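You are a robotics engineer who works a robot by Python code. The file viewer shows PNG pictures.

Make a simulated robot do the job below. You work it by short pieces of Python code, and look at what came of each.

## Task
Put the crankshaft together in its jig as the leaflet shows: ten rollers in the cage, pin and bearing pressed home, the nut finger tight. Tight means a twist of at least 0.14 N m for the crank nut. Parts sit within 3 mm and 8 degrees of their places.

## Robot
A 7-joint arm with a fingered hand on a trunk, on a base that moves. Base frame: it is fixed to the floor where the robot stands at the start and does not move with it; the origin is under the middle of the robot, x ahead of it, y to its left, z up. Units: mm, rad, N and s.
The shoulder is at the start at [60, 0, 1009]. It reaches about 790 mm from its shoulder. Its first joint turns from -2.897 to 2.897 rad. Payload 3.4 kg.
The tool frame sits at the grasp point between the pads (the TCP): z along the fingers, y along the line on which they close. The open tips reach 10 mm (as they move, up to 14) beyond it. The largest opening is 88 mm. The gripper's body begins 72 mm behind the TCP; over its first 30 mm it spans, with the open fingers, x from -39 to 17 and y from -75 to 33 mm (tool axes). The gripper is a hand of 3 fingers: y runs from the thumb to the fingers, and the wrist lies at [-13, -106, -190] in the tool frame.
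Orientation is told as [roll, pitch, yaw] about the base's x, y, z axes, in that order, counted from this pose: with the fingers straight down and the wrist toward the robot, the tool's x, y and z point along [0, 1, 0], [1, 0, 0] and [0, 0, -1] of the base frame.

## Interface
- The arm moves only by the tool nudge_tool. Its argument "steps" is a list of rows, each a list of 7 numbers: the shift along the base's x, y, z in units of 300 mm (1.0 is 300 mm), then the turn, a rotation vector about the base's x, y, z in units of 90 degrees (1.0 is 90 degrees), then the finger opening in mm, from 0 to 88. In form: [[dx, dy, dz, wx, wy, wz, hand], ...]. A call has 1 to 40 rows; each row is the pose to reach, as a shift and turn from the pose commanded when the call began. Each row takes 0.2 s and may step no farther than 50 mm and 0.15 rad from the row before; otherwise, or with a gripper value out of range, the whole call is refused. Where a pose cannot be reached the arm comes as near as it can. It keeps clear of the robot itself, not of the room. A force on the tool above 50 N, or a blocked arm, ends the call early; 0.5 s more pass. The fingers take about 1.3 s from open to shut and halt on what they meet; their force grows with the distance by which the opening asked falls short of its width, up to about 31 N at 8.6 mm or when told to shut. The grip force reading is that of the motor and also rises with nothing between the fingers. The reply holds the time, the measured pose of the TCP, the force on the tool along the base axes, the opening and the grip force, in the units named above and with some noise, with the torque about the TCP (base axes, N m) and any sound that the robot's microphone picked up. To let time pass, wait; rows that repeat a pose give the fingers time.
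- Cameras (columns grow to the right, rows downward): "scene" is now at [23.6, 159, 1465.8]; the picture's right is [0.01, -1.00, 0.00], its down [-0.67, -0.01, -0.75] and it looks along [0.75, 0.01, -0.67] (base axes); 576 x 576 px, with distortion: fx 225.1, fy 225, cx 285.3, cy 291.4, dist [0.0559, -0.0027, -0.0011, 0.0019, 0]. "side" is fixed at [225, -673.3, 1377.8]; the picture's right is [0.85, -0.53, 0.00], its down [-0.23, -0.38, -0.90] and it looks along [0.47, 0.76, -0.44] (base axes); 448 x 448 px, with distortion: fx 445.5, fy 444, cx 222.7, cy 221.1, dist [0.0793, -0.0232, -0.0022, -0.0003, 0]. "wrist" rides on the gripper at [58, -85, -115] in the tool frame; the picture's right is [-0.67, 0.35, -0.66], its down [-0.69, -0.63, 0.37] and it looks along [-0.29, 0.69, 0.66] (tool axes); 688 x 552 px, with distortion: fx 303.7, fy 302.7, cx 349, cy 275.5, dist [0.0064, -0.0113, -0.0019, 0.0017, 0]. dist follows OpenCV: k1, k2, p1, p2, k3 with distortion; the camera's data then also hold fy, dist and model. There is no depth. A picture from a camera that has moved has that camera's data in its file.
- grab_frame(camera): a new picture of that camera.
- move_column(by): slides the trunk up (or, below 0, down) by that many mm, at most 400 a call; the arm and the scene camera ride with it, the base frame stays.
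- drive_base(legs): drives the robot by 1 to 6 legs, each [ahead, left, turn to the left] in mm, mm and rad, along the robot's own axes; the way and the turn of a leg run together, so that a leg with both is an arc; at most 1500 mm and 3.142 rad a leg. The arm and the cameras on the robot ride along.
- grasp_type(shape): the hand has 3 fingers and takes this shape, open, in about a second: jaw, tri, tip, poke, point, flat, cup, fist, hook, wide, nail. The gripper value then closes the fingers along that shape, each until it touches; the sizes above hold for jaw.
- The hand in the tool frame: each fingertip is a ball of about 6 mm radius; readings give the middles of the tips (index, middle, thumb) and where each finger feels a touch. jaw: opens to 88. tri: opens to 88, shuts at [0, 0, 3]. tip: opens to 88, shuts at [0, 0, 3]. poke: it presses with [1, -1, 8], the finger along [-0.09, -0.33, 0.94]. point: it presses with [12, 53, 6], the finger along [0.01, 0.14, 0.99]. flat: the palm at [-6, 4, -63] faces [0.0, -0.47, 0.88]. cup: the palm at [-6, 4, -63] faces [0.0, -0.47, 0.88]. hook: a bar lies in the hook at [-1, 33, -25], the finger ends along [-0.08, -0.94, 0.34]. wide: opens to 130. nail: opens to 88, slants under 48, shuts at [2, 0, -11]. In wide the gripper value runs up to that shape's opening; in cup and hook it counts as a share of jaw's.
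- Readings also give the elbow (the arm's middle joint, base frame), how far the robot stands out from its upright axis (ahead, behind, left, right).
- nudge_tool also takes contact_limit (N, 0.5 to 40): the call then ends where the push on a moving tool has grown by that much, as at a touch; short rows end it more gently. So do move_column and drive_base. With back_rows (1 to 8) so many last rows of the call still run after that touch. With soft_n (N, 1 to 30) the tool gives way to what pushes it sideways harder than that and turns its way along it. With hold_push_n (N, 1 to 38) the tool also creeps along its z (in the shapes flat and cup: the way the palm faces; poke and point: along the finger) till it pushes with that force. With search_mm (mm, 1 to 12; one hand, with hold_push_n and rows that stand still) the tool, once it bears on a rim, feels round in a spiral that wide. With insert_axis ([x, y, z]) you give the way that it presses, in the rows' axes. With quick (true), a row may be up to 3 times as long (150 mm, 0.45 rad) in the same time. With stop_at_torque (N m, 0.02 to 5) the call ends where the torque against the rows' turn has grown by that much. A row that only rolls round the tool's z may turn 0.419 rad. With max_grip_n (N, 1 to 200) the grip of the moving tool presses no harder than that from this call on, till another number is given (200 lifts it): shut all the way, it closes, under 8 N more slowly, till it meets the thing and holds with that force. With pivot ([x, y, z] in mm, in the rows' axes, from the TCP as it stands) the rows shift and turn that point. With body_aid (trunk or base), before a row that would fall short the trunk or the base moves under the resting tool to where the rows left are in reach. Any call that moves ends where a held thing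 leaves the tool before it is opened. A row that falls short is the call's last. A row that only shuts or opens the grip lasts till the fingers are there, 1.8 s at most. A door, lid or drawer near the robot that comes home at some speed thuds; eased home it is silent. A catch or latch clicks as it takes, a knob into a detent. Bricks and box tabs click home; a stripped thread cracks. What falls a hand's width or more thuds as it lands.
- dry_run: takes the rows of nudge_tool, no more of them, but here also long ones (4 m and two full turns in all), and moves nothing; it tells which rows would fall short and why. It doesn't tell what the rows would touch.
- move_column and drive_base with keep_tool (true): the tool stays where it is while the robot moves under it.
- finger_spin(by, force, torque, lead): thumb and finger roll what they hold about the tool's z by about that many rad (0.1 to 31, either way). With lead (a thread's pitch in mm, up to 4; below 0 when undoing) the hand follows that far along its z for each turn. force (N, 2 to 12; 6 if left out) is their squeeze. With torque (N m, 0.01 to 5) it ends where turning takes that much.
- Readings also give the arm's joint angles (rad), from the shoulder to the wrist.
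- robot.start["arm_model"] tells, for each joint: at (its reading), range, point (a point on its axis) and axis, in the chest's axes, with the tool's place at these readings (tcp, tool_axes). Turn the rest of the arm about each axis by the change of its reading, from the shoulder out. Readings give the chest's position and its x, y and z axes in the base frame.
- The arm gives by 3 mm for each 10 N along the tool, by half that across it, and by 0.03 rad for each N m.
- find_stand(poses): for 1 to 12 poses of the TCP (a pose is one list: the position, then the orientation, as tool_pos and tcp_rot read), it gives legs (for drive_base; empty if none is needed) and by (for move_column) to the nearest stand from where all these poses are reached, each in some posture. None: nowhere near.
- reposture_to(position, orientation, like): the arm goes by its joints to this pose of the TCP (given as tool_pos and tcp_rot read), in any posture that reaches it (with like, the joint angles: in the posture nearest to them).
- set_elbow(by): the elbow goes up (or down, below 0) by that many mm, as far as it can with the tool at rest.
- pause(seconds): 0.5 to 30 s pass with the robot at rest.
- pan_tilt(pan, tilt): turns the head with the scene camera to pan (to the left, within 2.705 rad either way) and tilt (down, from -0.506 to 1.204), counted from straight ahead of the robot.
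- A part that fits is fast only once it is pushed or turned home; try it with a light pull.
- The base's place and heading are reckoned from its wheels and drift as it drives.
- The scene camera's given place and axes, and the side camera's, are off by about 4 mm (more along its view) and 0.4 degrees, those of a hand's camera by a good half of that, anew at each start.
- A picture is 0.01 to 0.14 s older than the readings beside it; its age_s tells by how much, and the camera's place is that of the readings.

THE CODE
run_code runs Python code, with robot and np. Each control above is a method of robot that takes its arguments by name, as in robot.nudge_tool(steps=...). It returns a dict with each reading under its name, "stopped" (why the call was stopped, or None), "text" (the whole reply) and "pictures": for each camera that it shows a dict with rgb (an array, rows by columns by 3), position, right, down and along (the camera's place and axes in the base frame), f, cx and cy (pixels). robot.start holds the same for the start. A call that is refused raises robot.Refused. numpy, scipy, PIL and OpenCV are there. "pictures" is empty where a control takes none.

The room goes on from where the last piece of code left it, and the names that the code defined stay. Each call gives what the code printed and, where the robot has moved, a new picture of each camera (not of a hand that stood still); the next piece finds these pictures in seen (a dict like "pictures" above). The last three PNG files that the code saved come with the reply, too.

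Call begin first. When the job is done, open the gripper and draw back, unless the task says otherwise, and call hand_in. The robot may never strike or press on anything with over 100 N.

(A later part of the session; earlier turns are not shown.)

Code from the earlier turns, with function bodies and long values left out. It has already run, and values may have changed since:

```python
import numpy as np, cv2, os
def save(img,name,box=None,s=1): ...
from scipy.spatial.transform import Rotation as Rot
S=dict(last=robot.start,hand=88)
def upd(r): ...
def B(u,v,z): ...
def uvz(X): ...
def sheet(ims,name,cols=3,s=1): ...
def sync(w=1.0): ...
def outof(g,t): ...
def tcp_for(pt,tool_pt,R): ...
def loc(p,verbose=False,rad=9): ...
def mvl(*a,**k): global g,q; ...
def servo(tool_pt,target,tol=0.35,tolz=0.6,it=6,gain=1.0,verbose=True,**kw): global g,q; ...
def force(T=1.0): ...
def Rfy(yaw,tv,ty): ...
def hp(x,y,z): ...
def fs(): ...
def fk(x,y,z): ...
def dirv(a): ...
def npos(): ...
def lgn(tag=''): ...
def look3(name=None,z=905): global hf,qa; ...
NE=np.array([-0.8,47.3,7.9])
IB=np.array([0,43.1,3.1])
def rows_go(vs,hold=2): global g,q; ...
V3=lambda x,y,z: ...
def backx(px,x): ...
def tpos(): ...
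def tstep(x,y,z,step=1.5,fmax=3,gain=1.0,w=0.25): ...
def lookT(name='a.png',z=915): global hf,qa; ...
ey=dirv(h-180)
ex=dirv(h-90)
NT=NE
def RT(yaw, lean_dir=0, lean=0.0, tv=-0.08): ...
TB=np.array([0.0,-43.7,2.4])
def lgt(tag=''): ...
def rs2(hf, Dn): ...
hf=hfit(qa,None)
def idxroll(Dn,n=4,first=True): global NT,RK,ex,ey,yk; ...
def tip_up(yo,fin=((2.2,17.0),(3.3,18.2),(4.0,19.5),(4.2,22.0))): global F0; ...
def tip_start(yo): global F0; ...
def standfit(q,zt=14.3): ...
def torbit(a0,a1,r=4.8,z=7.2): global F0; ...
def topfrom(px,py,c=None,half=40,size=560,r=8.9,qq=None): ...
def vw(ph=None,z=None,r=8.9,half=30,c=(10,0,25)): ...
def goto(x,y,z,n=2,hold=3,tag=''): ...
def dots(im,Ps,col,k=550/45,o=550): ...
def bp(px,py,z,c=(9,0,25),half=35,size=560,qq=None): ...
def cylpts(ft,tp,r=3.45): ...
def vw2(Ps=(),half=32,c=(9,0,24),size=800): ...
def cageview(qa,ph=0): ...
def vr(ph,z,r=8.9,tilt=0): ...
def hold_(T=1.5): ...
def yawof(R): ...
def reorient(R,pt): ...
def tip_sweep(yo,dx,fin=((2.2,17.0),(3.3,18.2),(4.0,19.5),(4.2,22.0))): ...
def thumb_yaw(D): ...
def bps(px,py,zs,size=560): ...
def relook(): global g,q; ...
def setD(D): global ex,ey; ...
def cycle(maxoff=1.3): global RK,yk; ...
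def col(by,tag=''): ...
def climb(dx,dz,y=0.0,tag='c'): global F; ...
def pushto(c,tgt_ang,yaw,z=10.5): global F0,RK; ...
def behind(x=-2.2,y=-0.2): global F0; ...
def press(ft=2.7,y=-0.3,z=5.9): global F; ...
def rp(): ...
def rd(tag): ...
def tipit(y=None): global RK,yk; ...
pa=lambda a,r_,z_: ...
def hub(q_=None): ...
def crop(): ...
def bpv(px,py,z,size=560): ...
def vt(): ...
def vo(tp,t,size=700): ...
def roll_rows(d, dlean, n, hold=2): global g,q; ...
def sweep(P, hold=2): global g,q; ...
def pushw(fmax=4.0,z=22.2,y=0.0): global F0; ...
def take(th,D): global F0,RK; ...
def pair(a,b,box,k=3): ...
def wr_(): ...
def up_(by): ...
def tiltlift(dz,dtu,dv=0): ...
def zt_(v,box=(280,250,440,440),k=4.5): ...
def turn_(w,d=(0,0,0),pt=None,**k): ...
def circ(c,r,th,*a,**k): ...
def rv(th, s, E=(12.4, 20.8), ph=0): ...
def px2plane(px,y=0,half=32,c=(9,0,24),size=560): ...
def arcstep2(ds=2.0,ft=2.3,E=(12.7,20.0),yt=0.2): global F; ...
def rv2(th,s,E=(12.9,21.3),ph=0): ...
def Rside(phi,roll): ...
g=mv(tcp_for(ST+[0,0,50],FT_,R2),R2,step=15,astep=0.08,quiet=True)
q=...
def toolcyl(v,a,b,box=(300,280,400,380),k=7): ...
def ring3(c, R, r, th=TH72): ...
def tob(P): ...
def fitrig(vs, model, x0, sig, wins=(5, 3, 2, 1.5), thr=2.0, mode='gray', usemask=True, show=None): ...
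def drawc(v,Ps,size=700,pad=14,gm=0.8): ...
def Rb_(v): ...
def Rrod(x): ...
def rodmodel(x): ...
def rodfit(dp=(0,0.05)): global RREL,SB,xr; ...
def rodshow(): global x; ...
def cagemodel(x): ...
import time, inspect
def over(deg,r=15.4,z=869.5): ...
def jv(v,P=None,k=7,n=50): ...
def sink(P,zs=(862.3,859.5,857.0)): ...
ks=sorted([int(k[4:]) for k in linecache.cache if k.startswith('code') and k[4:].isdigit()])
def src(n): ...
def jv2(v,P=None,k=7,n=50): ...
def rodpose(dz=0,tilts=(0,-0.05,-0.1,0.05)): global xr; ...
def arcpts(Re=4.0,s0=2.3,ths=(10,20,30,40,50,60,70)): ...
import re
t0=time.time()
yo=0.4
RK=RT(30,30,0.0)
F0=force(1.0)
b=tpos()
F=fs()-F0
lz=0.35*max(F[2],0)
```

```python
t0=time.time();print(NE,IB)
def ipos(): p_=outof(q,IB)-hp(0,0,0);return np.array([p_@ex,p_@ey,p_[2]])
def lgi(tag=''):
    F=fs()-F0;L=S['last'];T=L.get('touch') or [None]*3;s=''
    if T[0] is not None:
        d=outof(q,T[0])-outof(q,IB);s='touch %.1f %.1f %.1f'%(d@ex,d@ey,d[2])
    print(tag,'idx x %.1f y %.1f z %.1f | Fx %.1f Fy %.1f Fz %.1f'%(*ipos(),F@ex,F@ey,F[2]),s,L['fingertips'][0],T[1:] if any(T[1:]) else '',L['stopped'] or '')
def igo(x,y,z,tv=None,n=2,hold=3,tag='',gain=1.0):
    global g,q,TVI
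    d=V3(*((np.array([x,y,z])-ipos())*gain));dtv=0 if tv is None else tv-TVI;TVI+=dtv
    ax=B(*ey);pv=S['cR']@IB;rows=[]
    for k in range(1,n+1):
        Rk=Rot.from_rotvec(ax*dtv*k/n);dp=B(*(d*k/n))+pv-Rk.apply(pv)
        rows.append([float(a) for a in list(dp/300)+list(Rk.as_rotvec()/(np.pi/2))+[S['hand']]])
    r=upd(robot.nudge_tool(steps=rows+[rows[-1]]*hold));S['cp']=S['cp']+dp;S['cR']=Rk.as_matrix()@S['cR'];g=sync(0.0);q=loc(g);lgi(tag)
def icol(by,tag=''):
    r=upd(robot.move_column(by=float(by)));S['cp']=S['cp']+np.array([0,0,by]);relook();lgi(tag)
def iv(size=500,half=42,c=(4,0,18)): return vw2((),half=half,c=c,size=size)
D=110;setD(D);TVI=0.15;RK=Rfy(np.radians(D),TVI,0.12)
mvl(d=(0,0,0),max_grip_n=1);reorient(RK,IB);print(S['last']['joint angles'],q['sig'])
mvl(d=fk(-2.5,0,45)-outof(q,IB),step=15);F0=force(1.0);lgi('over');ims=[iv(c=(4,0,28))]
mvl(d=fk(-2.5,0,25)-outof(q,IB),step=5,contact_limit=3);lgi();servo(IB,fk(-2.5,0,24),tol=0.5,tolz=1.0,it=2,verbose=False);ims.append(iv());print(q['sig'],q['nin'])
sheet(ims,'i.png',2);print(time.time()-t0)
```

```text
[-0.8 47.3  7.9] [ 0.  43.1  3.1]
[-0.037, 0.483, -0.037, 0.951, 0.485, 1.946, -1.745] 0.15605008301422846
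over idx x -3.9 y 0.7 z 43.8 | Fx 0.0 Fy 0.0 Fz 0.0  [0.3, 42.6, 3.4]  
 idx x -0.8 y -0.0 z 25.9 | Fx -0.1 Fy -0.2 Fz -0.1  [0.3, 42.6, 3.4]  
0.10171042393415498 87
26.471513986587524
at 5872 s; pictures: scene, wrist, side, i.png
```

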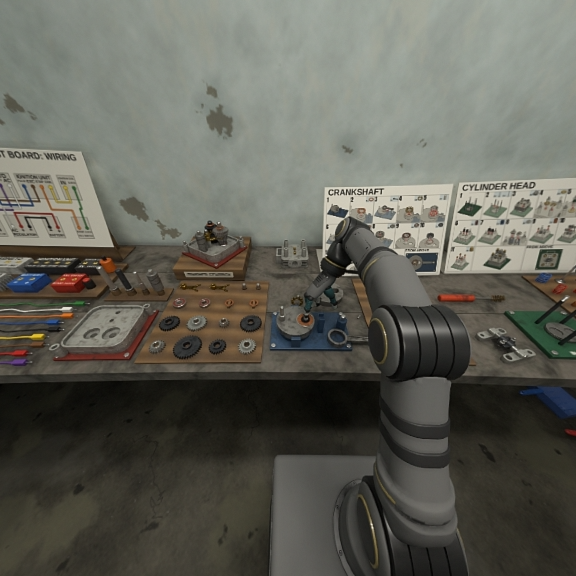

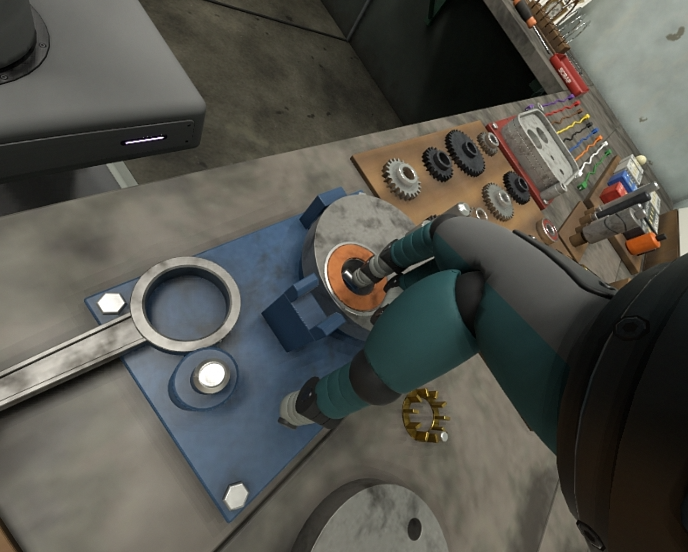

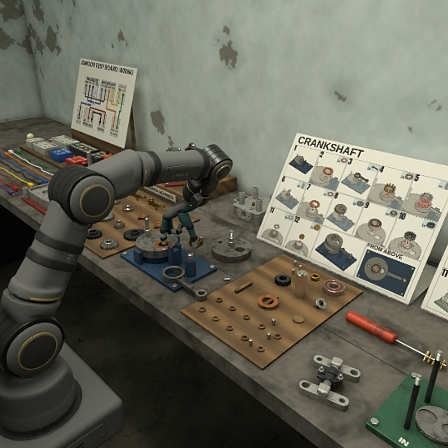

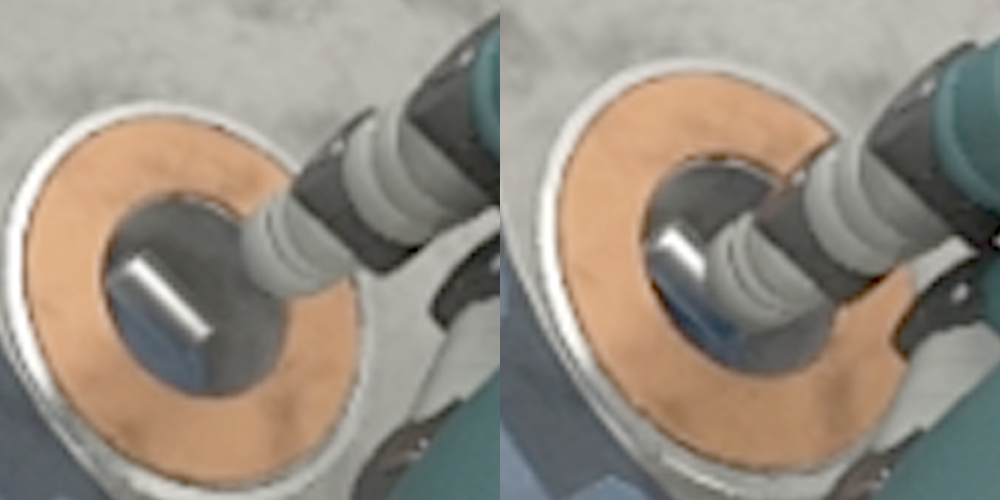

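```python
t0=time.time();F0=force(1.0)
icol(13-ipos()[2]);igo(-2.3,0,6.6,n=3,tag='floor');ims=[iv()]
for x,tv in ((-1.8,0.06),(-1.3,-0.02),(-0.8,-0.09)):
    if np.linalg.norm(fs()-F0)>2.5: break
    igo(x,0,6.0,tv=tv,n=2,tag='tv %.2f'%tv,gain=0.9)
ims.append(iv());sheet(ims,'i.png',2);print(time.time()-t0)
```

```text
idx x -2.4 y 0.1 z 13.5 | Fx 0.6 Fy -1.0 Fz 0.1  [0.3, 42.6, 3.4]  
floor idx x -2.5 y 0.3 z 6.0 | Fx 0.1 Fy -0.5 Fz -0.3  [0.3, 42.6, 3.4]  
tv 0.06 idx x -2.0 y -0.1 z 5.8 | Fx -0.3 Fy -0.1 Fz 0.2 touch 4.9 -1.3 -2.3 [-0.7, 43.0, 3.9]  
loc in 24/34 sig 0.17 d [-0.18 -1.21  0.94]
tv -0.02 idx x -2.0 y -0.7 z 6.1 | Fx -0.4 Fy -0.2 Fz 0.0 touch 3.8 -3.2 -3.6 [-0.7, 43.0, 3.9]  
loc in 20/23 sig 0.18 d [ 0.33 -0.99  0.83]
tv -0.09 idx x -1.6 y 0.2 z 5.9 | Fx -1.9 Fy -0.2 Fz 0.1 touch 5.7 -3.8 -2.5 [0.1, 42.6, 1.4]  
13.921716451644897
at 5880 s; pictures: scene, wrist, side, i.png
```

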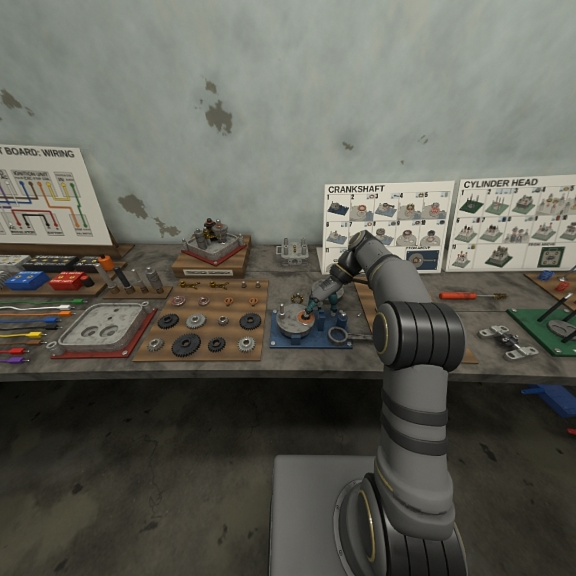

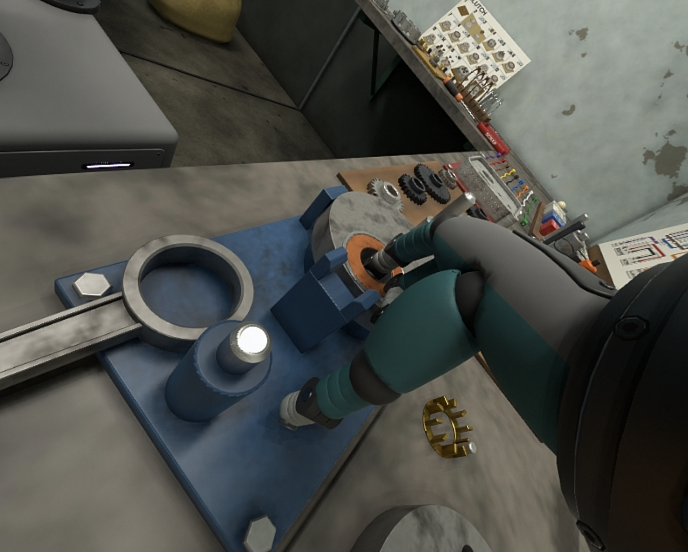

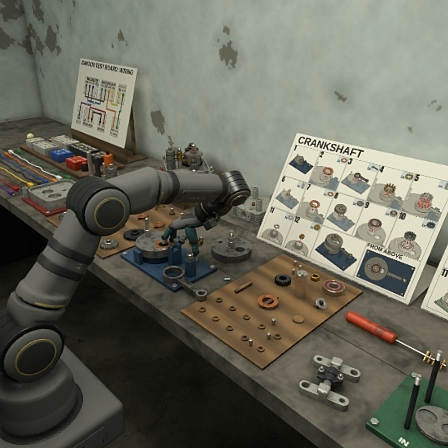

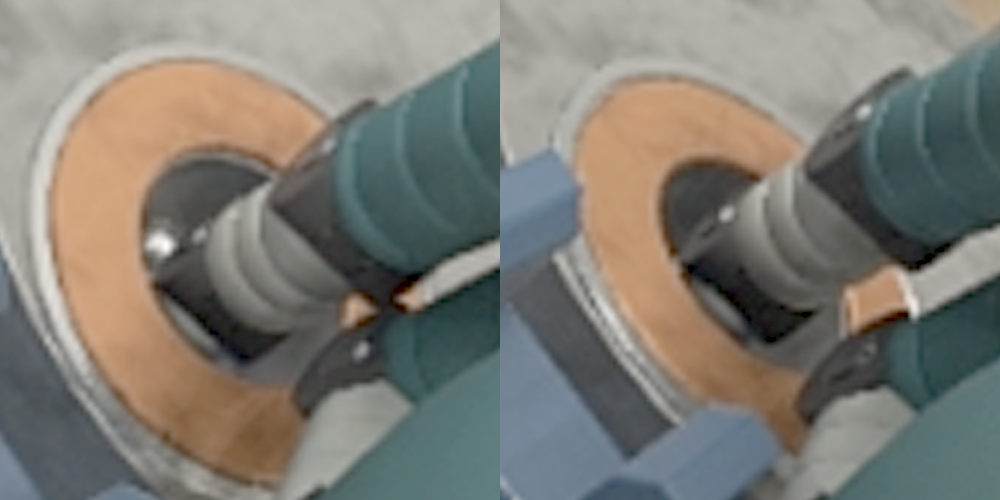

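```python
ims=[]
for by in (2.5,3,3):
    icol(by);F=fs()-F0;ims.append(iv())
    if F@ex>-0.6 and not (S['last'].get('touch') or [None])[0]: break
sheet(ims,'i.png',3)
```

```text
loc in 25/31 sig 0.15 d [ 0.83 -1.38  0.51]
 idx x -1.0 y 0.0 z 8.8 | Fx -0.4 Fy -0.3 Fz -0.4 touch 4.5 -2.1 -4.4 [0.8, 42.4, 3.4]  
loc in 21/29 sig 0.17 d [ 0.5  -1.56 -0.16]
 idx x -0.6 y 0.2 z 11.3 | Fx -0.3 Fy -1.4 Fz 0.1  [-0.8, 43.9, 4.4]
at 5881 s; pictures: scene, wrist, side, i.png
```

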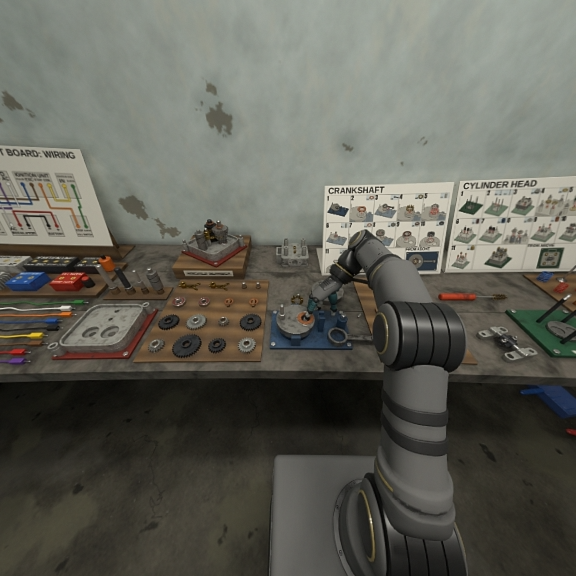

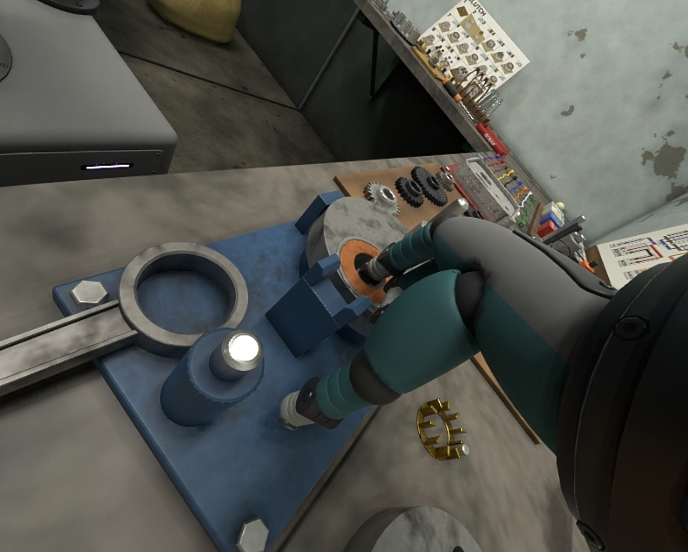

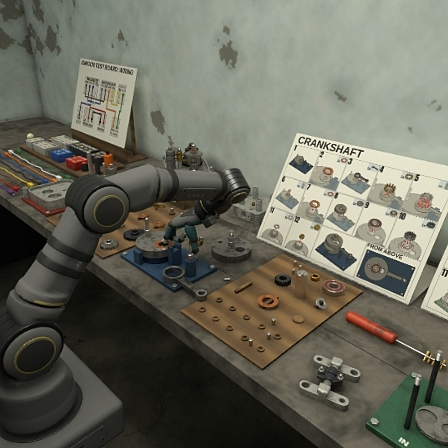

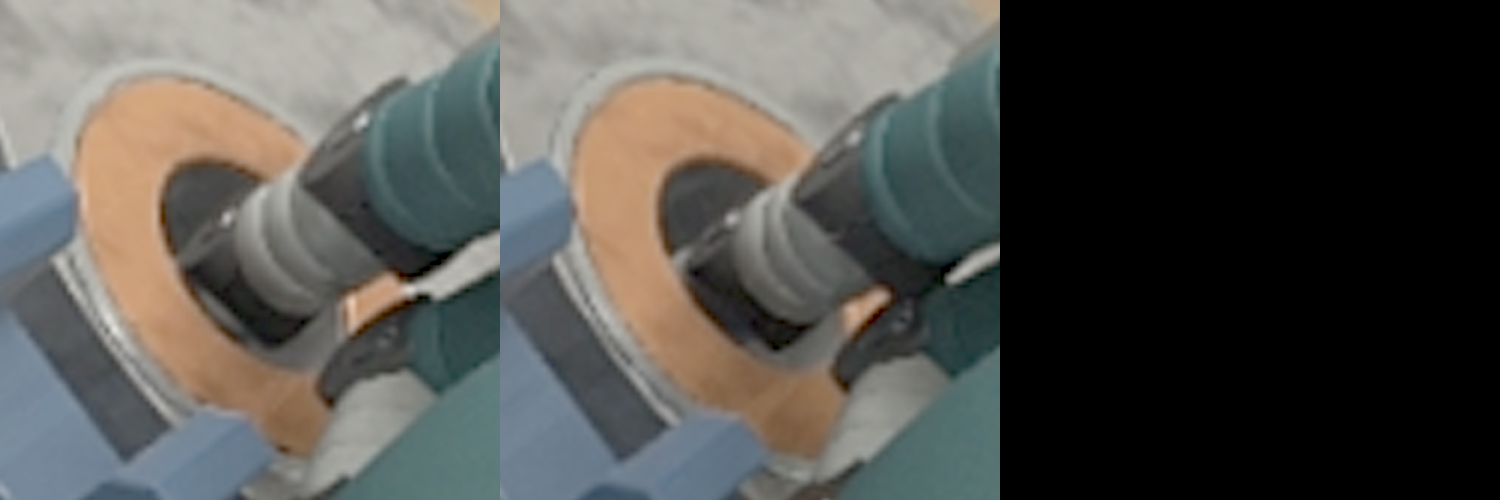

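```python
t0=time.time()
igo(0,0,16,n=2,hold=1);igo(5.0,0.3,14.5,n=2,hold=3);F0=force(1.0)
icol(10.6-ipos()[2],'down');
if (fs()-F0)[2]<2: icol(-1.2,'down')
for dy in (2.0,2.0,-3.0,-3.0):
    b=ipos();r=rows_go([V3(0,dy/2,0),V3(0,dy,0)],hold=1);Fi=uvz(np.array(r['ft_force']))-F0;lgi('drag');F2=force(0.6)-F0;print('    inst %.1f %.1f %.1f later %.1f %.1f %.1f'%(Fi@ex,Fi@ey,Fi[2],F2@ex,F2@ey,F2[2]))
print(time.time()-t0)
```

```text
loc in 25/35 sig 0.14 d [ 0.69 -0.13 -0.73]
 idx x -0.1 y -0.2 z 16.8 | Fx 0.2 Fy -1.0 Fz 0.6  [0.3, 43.1, 2.9]  
loc in 25/28 sig 0.15 d [ 0.97  0.27 -0.46]
 idx x 4.8 y 0.4 z 14.2 | Fx 0.1 Fy -0.2 Fz 0.1  [-0.5, 39.9, 3.5]  
loc in 22/27 sig 0.17 d [ 1.31 -0.81 -0.14]
down idx x 4.9 y 0.3 z 11.4 | Fx -1.7 Fy 0.1 Fz 1.6 touch -0.1 -0.0 -6.3 [0.2, 40.2, 4.7]  
loc in 24/28 sig 0.15 d [ 0.25 -0.75  0.04]
down idx x 3.9 y 0.3 z 9.7 | Fx -3.4 Fy -1.0 Fz 0.8 touch 6.6 2.6 3.3 [0.7, 43.7, 1.5]  
loc in 15/21 sig 0.19 d [ 1.22 -0.34 -0.19]
drag idx x 4.7 y 1.8 z 10.8 | Fx -1.3 Fy -1.2 Fz 3.2 touch 1.1 -0.7 -4.6 [-0.1, 43.5, 3.9]  
    inst -1.3 -1.2 3.2 later -1.4 -1.0 2.8
loc in 23/29 sig 0.14 d [0.99 0.7  1.33]
drag idx x 3.2 y 3.6 z 9.1 | Fx -4.3 Fy -1.8 Fz -0.2 touch 6.3 2.5 4.2 [0.0, 44.2, 0.6]  
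    inst -4.3 -1.8 -0.2 later -3.0 -1.9 2.7
loc in 22/28 sig 0.15 d [ 1.42 -0.37  0.25]
drag idx x 4.2 y 2.3 z 10.7 | Fx -2.3 Fy 0.0 Fz 2.8 touch 2.1 1.8 -3.0 [1.7, 43.3, 3.9]  
    inst -2.3 0.0 2.8 later -2.2 0.1 2.1
loc in 17/24 sig 0.17 d [-0.44  0.55 -0.11]
drag idx x 4.7 y -1.0 z 10.6 | Fx -0.4 Fy 0.7 Fz 2.9 touch 1.5 -0.7 -2.6 [0.1, 44.1, 2.6]  
    inst -0.4 0.7 2.9 later -1.3 0.8 2.5
21.31496572494507
at 5893 s; pictures: scene, wrist, side
```

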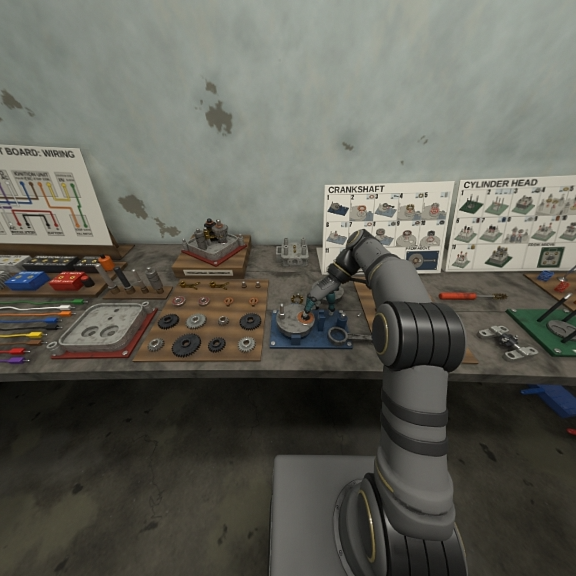

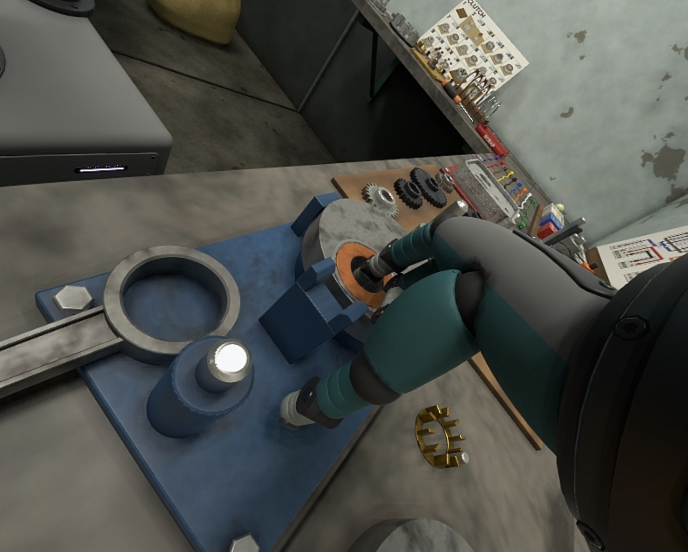

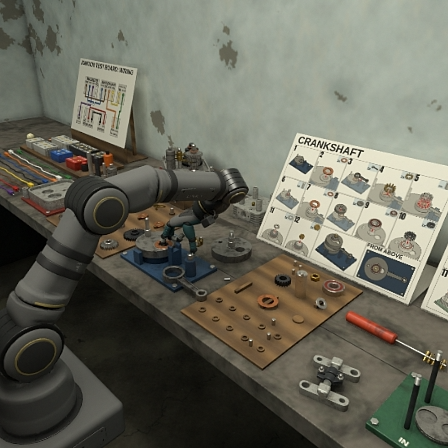

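```python
t0=time.time()
rows_go([V3(-0.1,1.5,0),V3(-0.4,3.0,0),V3(-1.0,4.4,0)],hold=2);lgi('drag')
igo(2,1.5,18,n=2,hold=1);mvl(d=(0,0,70),step=15)
reorient(Rfy(np.radians(35),0.4,0.12),IB);ims=[look3()];print(time.time()-t0)
save(ims[0],'i.png')
```

```text
loc in 23/28 sig 0.16 d [ 0.38 -0.06 -0.33]
drag idx x 3.0 y 2.4 z 10.9 | Fx -0.5 Fy -0.7 Fz 2.2 touch 0.5 -0.6 -4.7 [-0.2, 42.5, 4.2]  
loc in 23/30 sig 0.14 d [ 0.41 -0.86  0.32]
 idx x 1.8 y 1.7 z 17.1 | Fx -0.3 Fy -0.1 Fz 0.1  [0.4, 38.2, 5.3]  
c [-2.7  5.9] head 195 along 1.1 off -6.4 len 12.3 wid 1.8 dn 0.0
30.144570112228394
at 5904 s; pictures: scene, wrist, side, i.png
```

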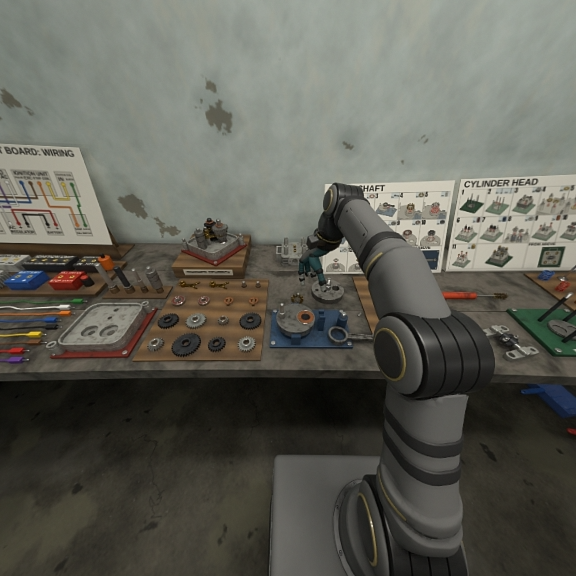

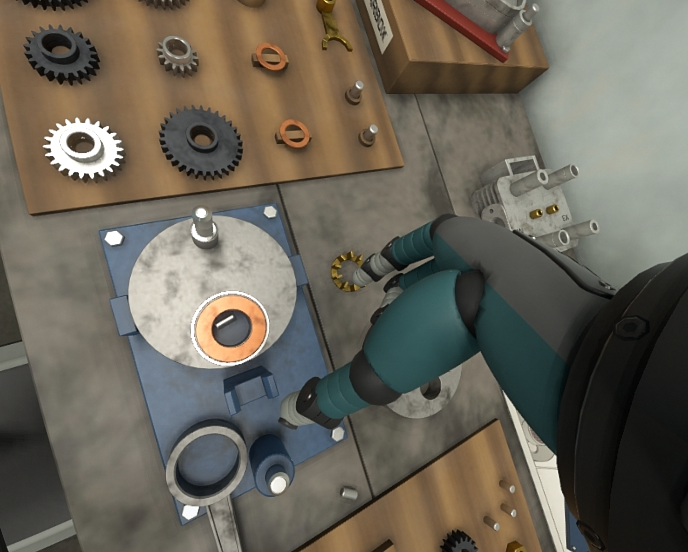

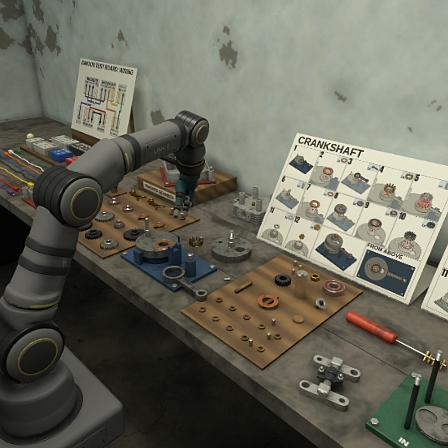

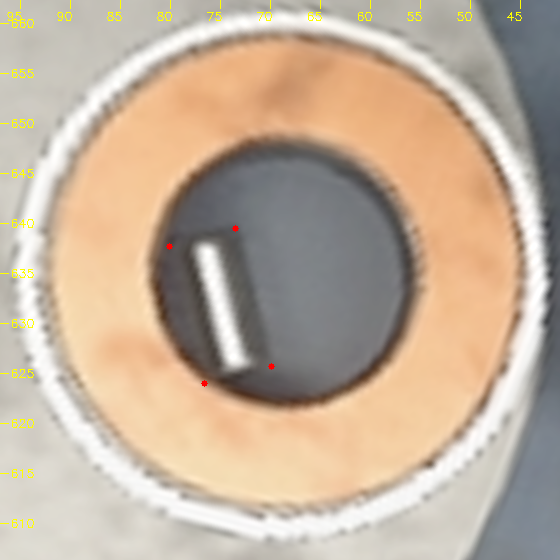

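```python
t0=time.time()
def stroke2(p0,p1,f=1.0):
    global F0
    off_=uvz(S['cR']@(IB-NT));b=np.array(p0)+off_[:2];k=min(1,4.5/max(np.hypot(*b),1e-6));pin=b*k-off_[:2]
    mvl(d=hp(*pin,34)-outof(q,NT),step=20);mvl(d=hp(*pin,17)-outof(q,NT),step=5,hold=3);F0=fs()
    mvl(d=hp(*p0,9.3)-outof(q,NT),step=2.5,hold=3);servo(NT,hp(*p0,9.0),tol=0.6,tolz=1.0,it=2,gain=0.8,verbose=False)
    for i in range(6):
        e=hp(*p0,0)-outof(q,NT);mvl(d=(0.5*e[0],0.5*e[1],-max(0.7,npos()[2]-7.4)),hold=3,w=0.1)
        if (fs()-F0)[2]>f or npos()[2]<5.8: break
    lgn('down');mvl(d=np.r_[np.array(p1)-npos()[:2],0],step=0.8,hold=3);lgn('end ')
    rows_go([np.array([0,0,z]) for z in (0.5,1,1.6,2.4,3.5,8,16,26)],hold=0)
ims=[]
for k in range(4):
    h,off,al=rs2(hf,15);print('state %.0f off %.1f al %.1f'%(h,off,al))
    if abs(off)<0.9: break
    yk=np.radians(h);ey=dirv(h);ex=dirv(h+90);RK=Rfy(yk,0.4,0.12);NT=NE
    if np.linalg.norm(Rot.from_matrix(RK@S['cR'].T).as_rotvec())>0.1: mvl(tcp_for(hp(0,0,85),IB,RK),RK)
    a_=dirv(h)[:2];n_=dirv(h+90)[:2];m=np.clip(-off*0.95,-3.0,3.0);o0=np.clip(off-m/2,-6.4,6.4);s=np.clip(al,-1.5,0.5)
    stroke2(o0*n_+s*a_,(o0+2*m)*n_+s*a_);ims.append(look3())
sheet(ims[-3:],'i.png',3);print(time.time()-t0)
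```

```text
state 15 off 6.4 al -1.1
down nail [-2.9  5.6  6.9] F [0.2 0.3 3. ] [[0.8, 46.6, 7.2], None, None] 
end  nail [0.8 0.  7. ] F [0.6 0.3 4.2] [[2.5, 48.4, 8.4], None, None] 
c [-2.2  2.9] head 193 along 1.5 off -3.3 len 12.3 wid 2.2 dn 0.1
state 13 off 3.3 al -1.5
down nail [-1.8  4.1  6.8] F [-0.3 -0.5  3. ] [[-2.3, 47.2, 8.3], None, None] 
end  nail [-2.2 -1.1  7. ] F [ 0.3 -0.5  3.3] [[1.3, 49.0, 8.7], None, None] 
c [-1.3  0.4] head 193 along 1.1 off -0.7 len 12.6 wid 2.0 dn 0.1
state 13 off 0.7 al -1.1
100.12029933929443
at 5936 s; pictures: scene, wrist, side, i.png
```

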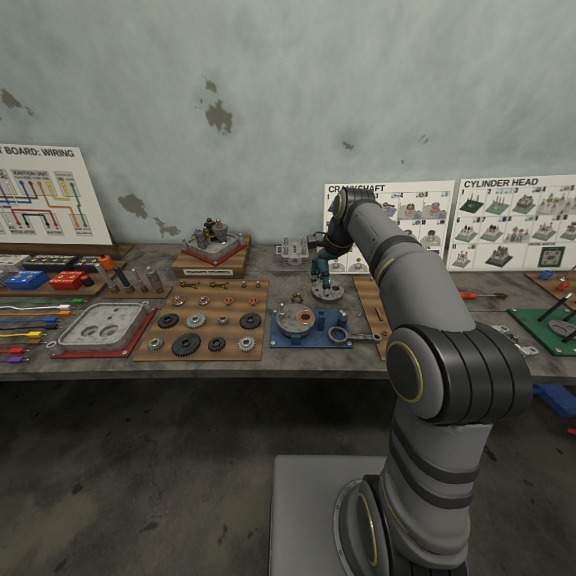

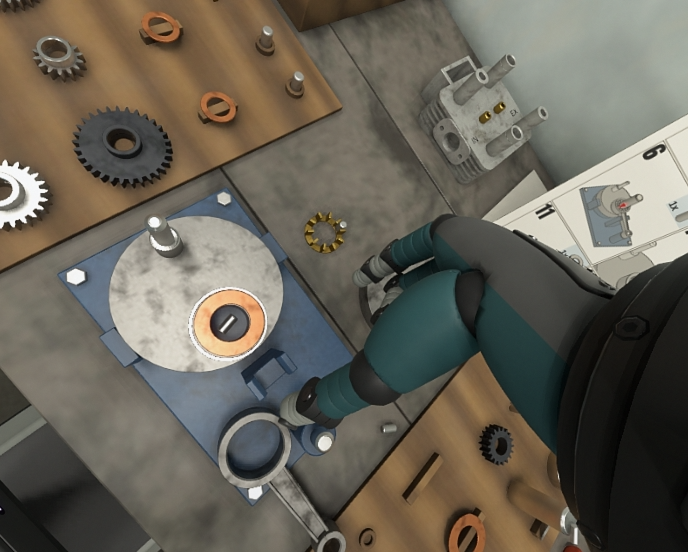

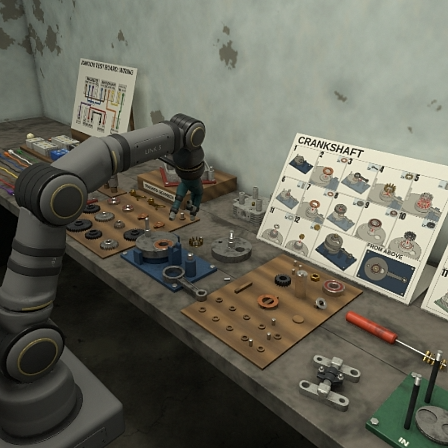

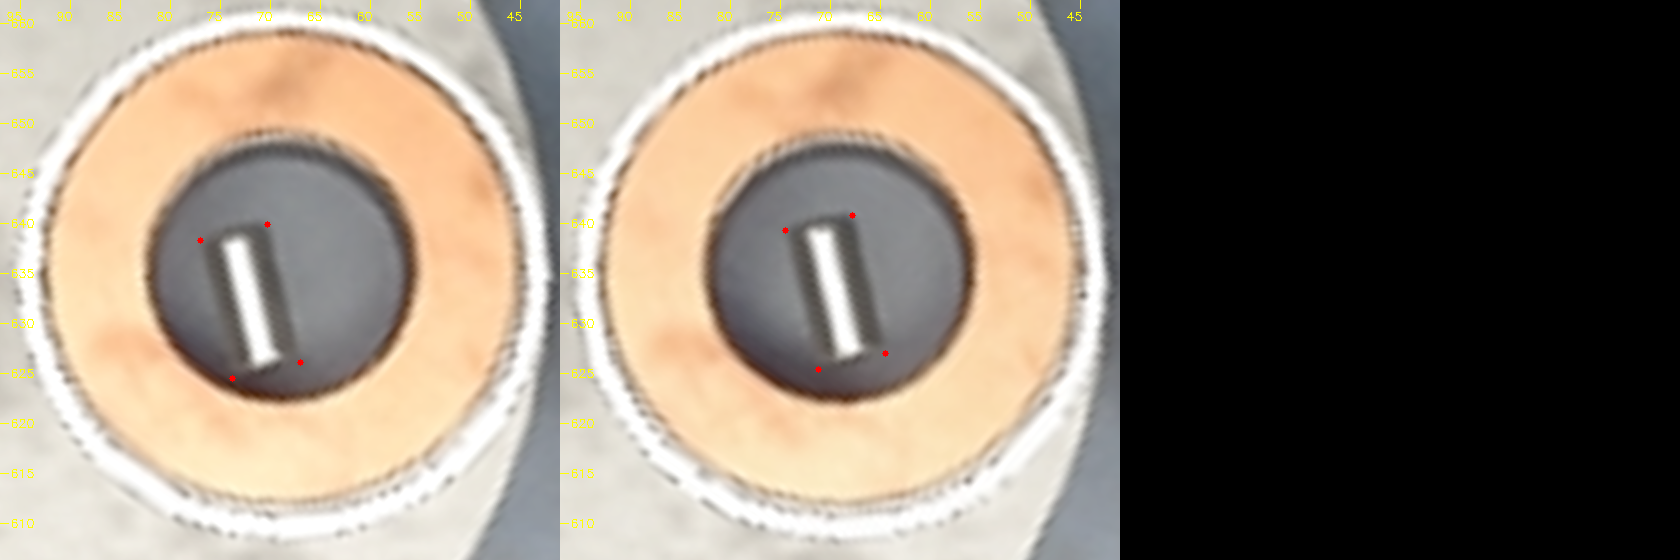

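```python
t0=time.time()
h,off,al=rs2(hf,193);setD(h);RK=RT(118,h,0.0);yk=np.radians(118)
reorient(RK,TB);print(S['last']['joint angles'],q['nin'],q['sig'])
x0=-4.4
mvl(d=fk(-2.5,off,35)-outof(q,TB),step=20);mvl(d=fk(x0,off,15)-outof(q,TB),step=6);servo(TB,fk(x0,off,14.3),tol=0.5,tolz=1.0,it=2,gain=0.8,verbose=False);F0=force(1.0)
for z in (12.1,11.4,10.8):
    tstep(x0,off,z,step=1,gain=0.9)
    if (fs()-F0)[2]>0.9: break
b=tpos();rows_go([V3((x0+5.3-al-b[0])*k/3,(off*0.5-b[1])*k/3,0) for k in (1,2,3)],hold=3);lgt('drag');rows_go([np.array([0,0,z]) for z in (1,2,4,10,20)],hold=0)
save(lookT(None),'i.png');print(time.time()-t0)
```

```text
[0.14, 0.354, 0.34, 1.201, 0.586, 1.796, -1.785] 110 0.1511797061818535
 thumb x -4.6 y -0.2 z 12.3 | Fx -0.0 Fy -0.4 Fz 0.5 touch dx 0.4 dy 1.5 dz -6.0  
 thumb x -4.2 y -1.3 z 11.8 | Fx -0.1 Fy -0.6 Fz 0.6 touch dx -0.2 dy 0.7 dz -6.8  
 thumb x -4.6 y -0.4 z 11.7 | Fx 0.0 Fy -0.3 Fz 1.0 touch dx 0.4 dy -0.4 dz -5.7  
drag thumb x -0.8 y -0.3 z 11.7 | Fx -0.5 Fy -0.2 Fz 1.1 touch dx -0.1 dy 0.4 dz -5.5  
c [-3.9 -1.5] head 190 along 4.1 off 0.8 len 12.3 wid 2.1 dn 0.6
41.96702694892883
at 5958 s; pictures: scene, wrist, side, i.png
```

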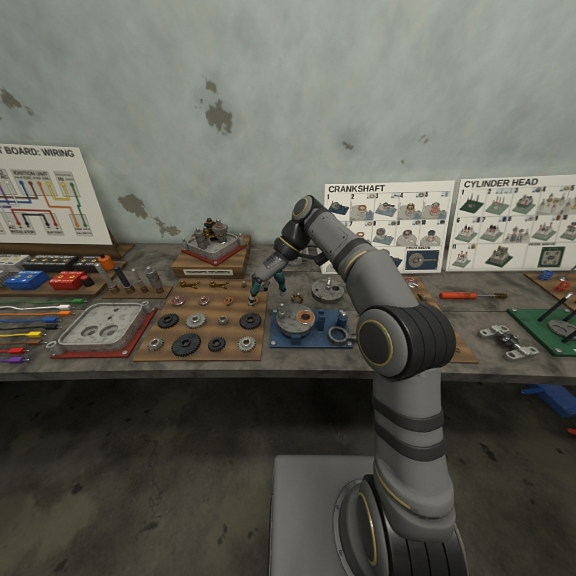

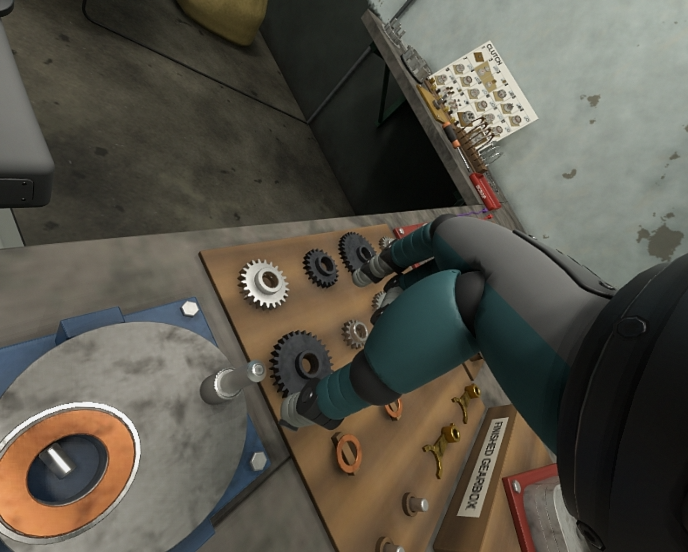

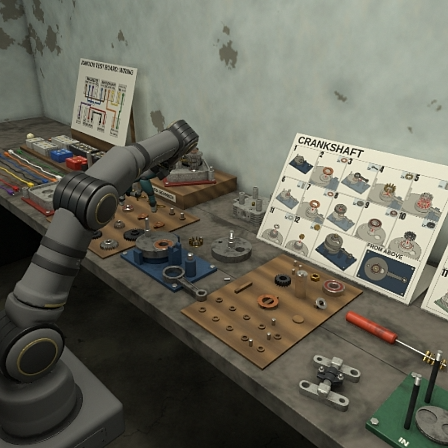

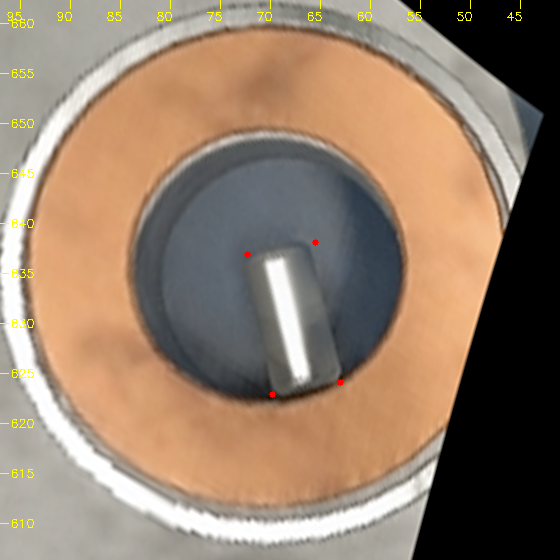

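```python
t0=time.time();setD(193);yo=-0.3
mvl(d=fk(-3,yo,45)-outof(q,TB),step=25);mvl(d=fk(-5.6,yo,15)-outof(q,TB),step=6);servo(TB,fk(-5.8,yo,14.5),tol=0.4,tolz=1.0,it=3,gain=0.8,verbose=False);F0=force(1.0);lgt('set')
def tv2(): return vw2((),half=30,c=(2,0,12),size=460)
ims=[tv2()]
for z in (9,6.3,5.4):
    tstep(-5.9,yo,z,step=1.5,gain=0.95,w=0.1);print('      ',S['last']['fingertips'][2]);ims.append(tv2())
sheet(ims,'i.png',4);print(time.time()-t0)
```

```text
set thumb x -5.9 y -0.3 z 14.5 | Fx 0.0 Fy 0.0 Fz 0.0   
 thumb x -5.5 y -0.5 z 9.6 | Fx -0.3 Fy -0.2 Fz 1.3 touch dx 0.5 dy 1.6 dz -2.1  
       [-0.2, -43.8, 3.1]
 thumb x -6.1 y -0.9 z 8.0 | Fx -1.1 Fy -0.3 Fz 3.0 touch dx 0.8 dy 0.9 dz -0.5  
       [0.3, -44.3, 1.3]
 thumb x -5.8 y -0.7 z 7.3 | Fx -0.8 Fy -0.8 Fz 5.9 touch dx -0.5 dy 1.7 dz -1.3  
       [0.1, -43.2, 1.0]
16.439988613128662
at 5968 s; pictures: scene, wrist, side, i.png
```

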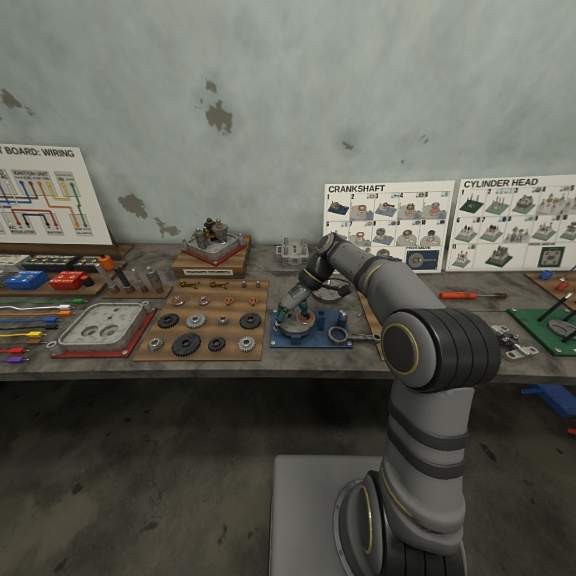

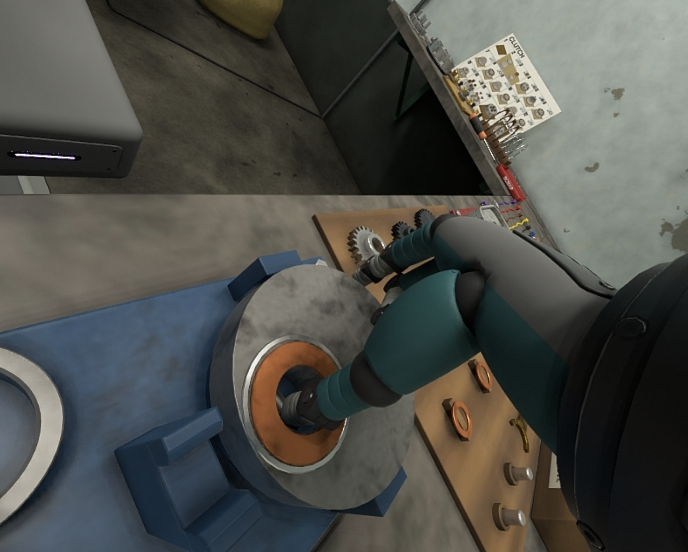

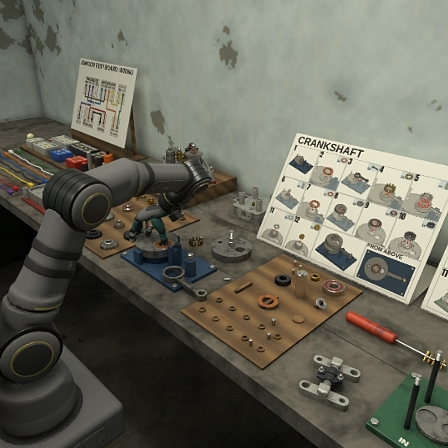

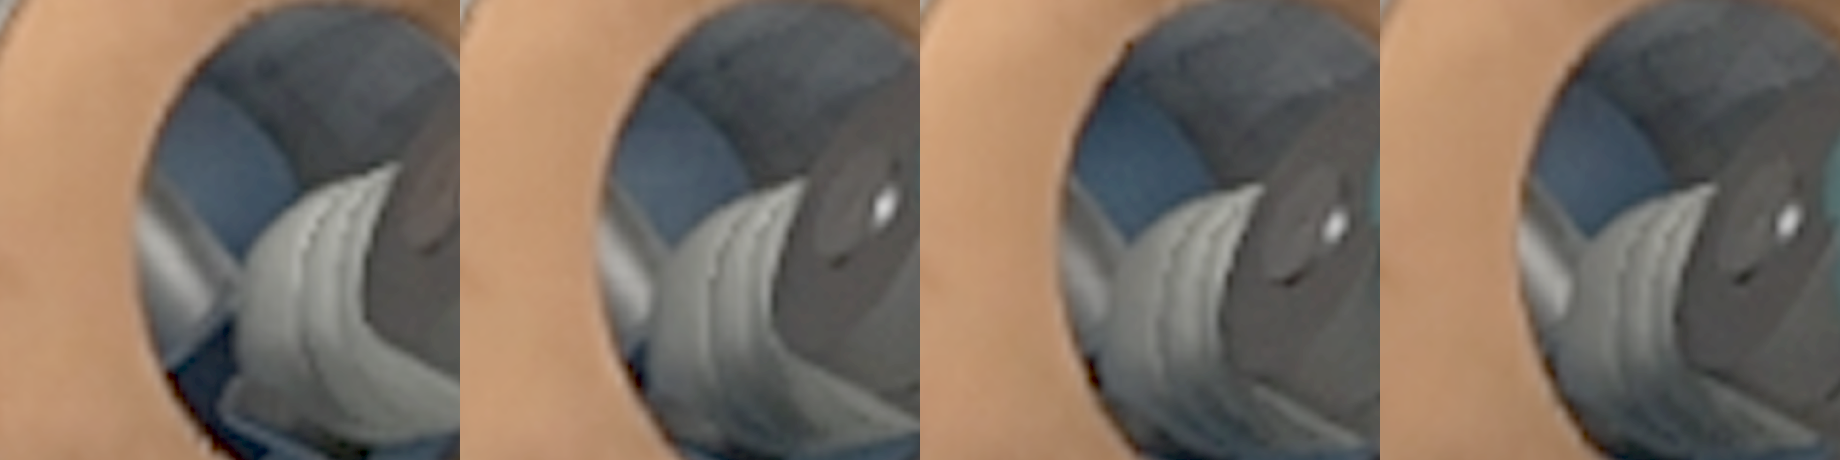

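```python
ims=[]
for x,z in ((-5.0,5.6),(-5.0,4.8)):
    tstep(x,-0.6,z,step=1.0,gain=0.9,w=0.1);print('      ',S['last']['fingertips'][2]);ims.append(tv2())
    if tpos()[2]<5.4: break
for k in range(2):
    F=fs()-F0
    col(max(1.5,0.4*F[2]));print('      ',S['last']['fingertips'][2]);ims.append(tv2())
sheet(ims,'i.png',4)
```

```text
thumb x -5.2 y -0.8 z 5.1 | Fx -1.5 Fy -2.5 Fz 7.7 touch dx -1.4 dy 3.2 dz -2.0  
       [-0.7, -43.9, 2.6]
 thumb x -5.6 y -1.1 z 5.2 | Fx -2.9 Fy -2.2 Fz 0.8 touch dx 2.4 dy 1.3 dz -0.2  
       [-0.3, -42.7, 1.7]
 thumb x -5.9 y -0.4 z 6.5 | Fx -3.5 Fy -1.2 Fz -0.2 touch dx 1.9 dy 1.3 dz 0.1  
       [-0.3, -42.7, 1.7]
at 5971 s; pictures: scene, wrist, side, i.png
```

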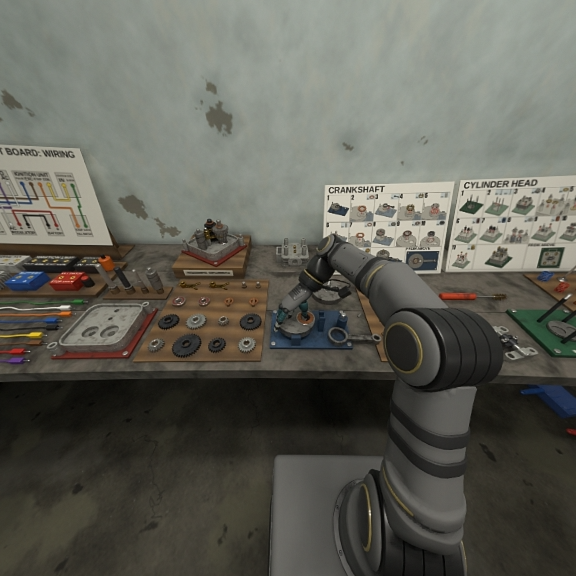

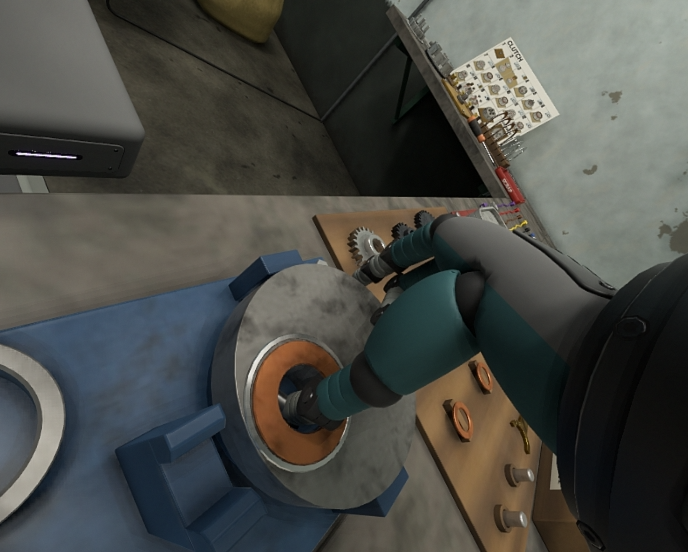

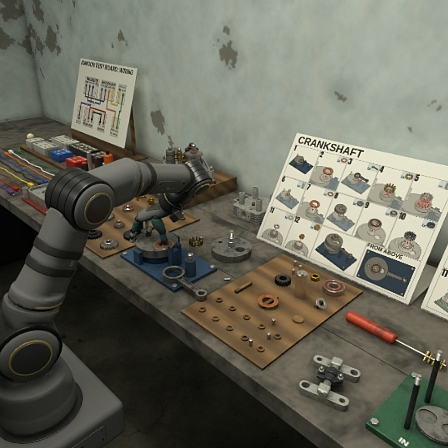

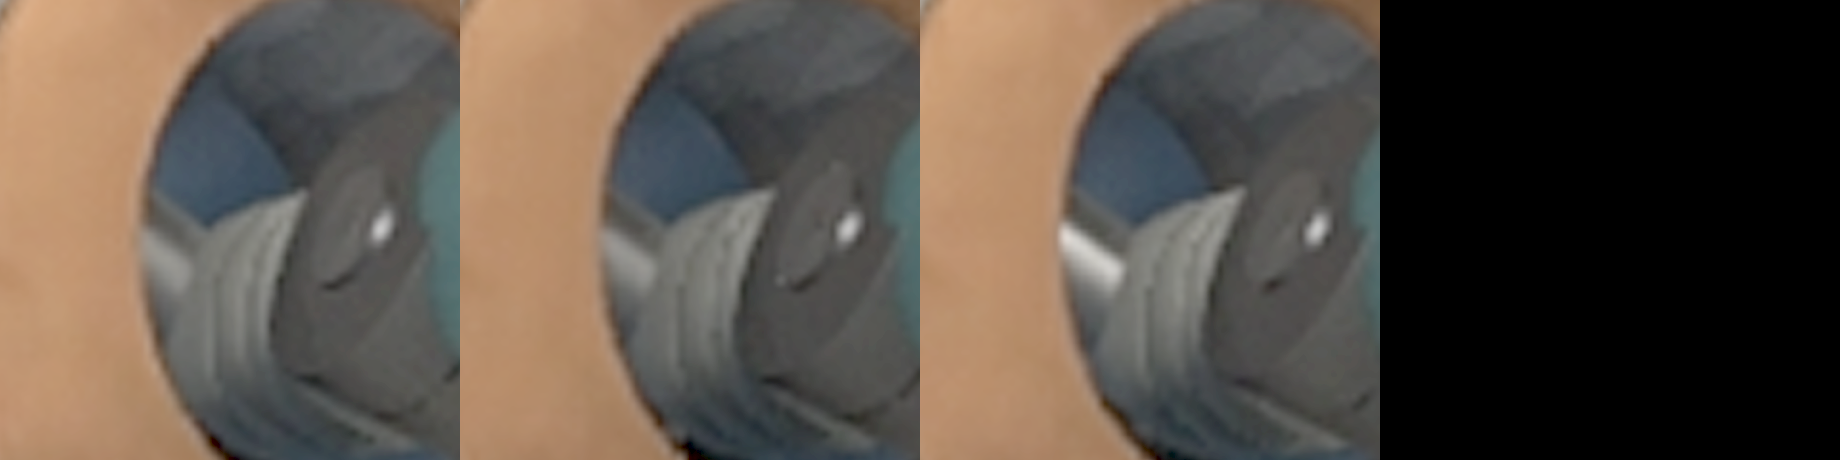

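```python
def rmod(th,yn=0.0,yf=0.8):
    t=np.radians(th);C=np.array([min(11.9,12.35-3.45*np.sin(t)),yf,3.45*np.cos(t)]);N=C+14*np.array([-np.cos(t),0,np.sin(t)]);N[1]=yn
    return vw2(cylpts(C,N),half=30,c=(2,0,12),size=460)
ims=[]
for by in (1.6,1.6):
    col(by);print('      ',S['last']['fingertips'][2]);ims.append(rmod(np.degrees(np.arcsin((tpos()[2]-5.2)/16)),-1.5))
ims.append(rmod(0,-1.5));ims.append(tv2())
sheet(ims,'i.png',4)
```

```text
thumb x -5.9 y -0.2 z 7.9 | Fx -1.5 Fy -1.8 Fz 0.3 touch dx 0.9 dy 1.1 dz 0.2  
       [-0.2, -43.4, 3.1]
 thumb x -5.6 y -0.2 z 10.1 | Fx -1.2 Fy -0.5 Fz 0.1 touch dx 1.2 dy 1.5 dz -0.8  
       [-0.2, -43.4, 3.1]
at 5973 s; pictures: scene, wrist, side, i.png
```

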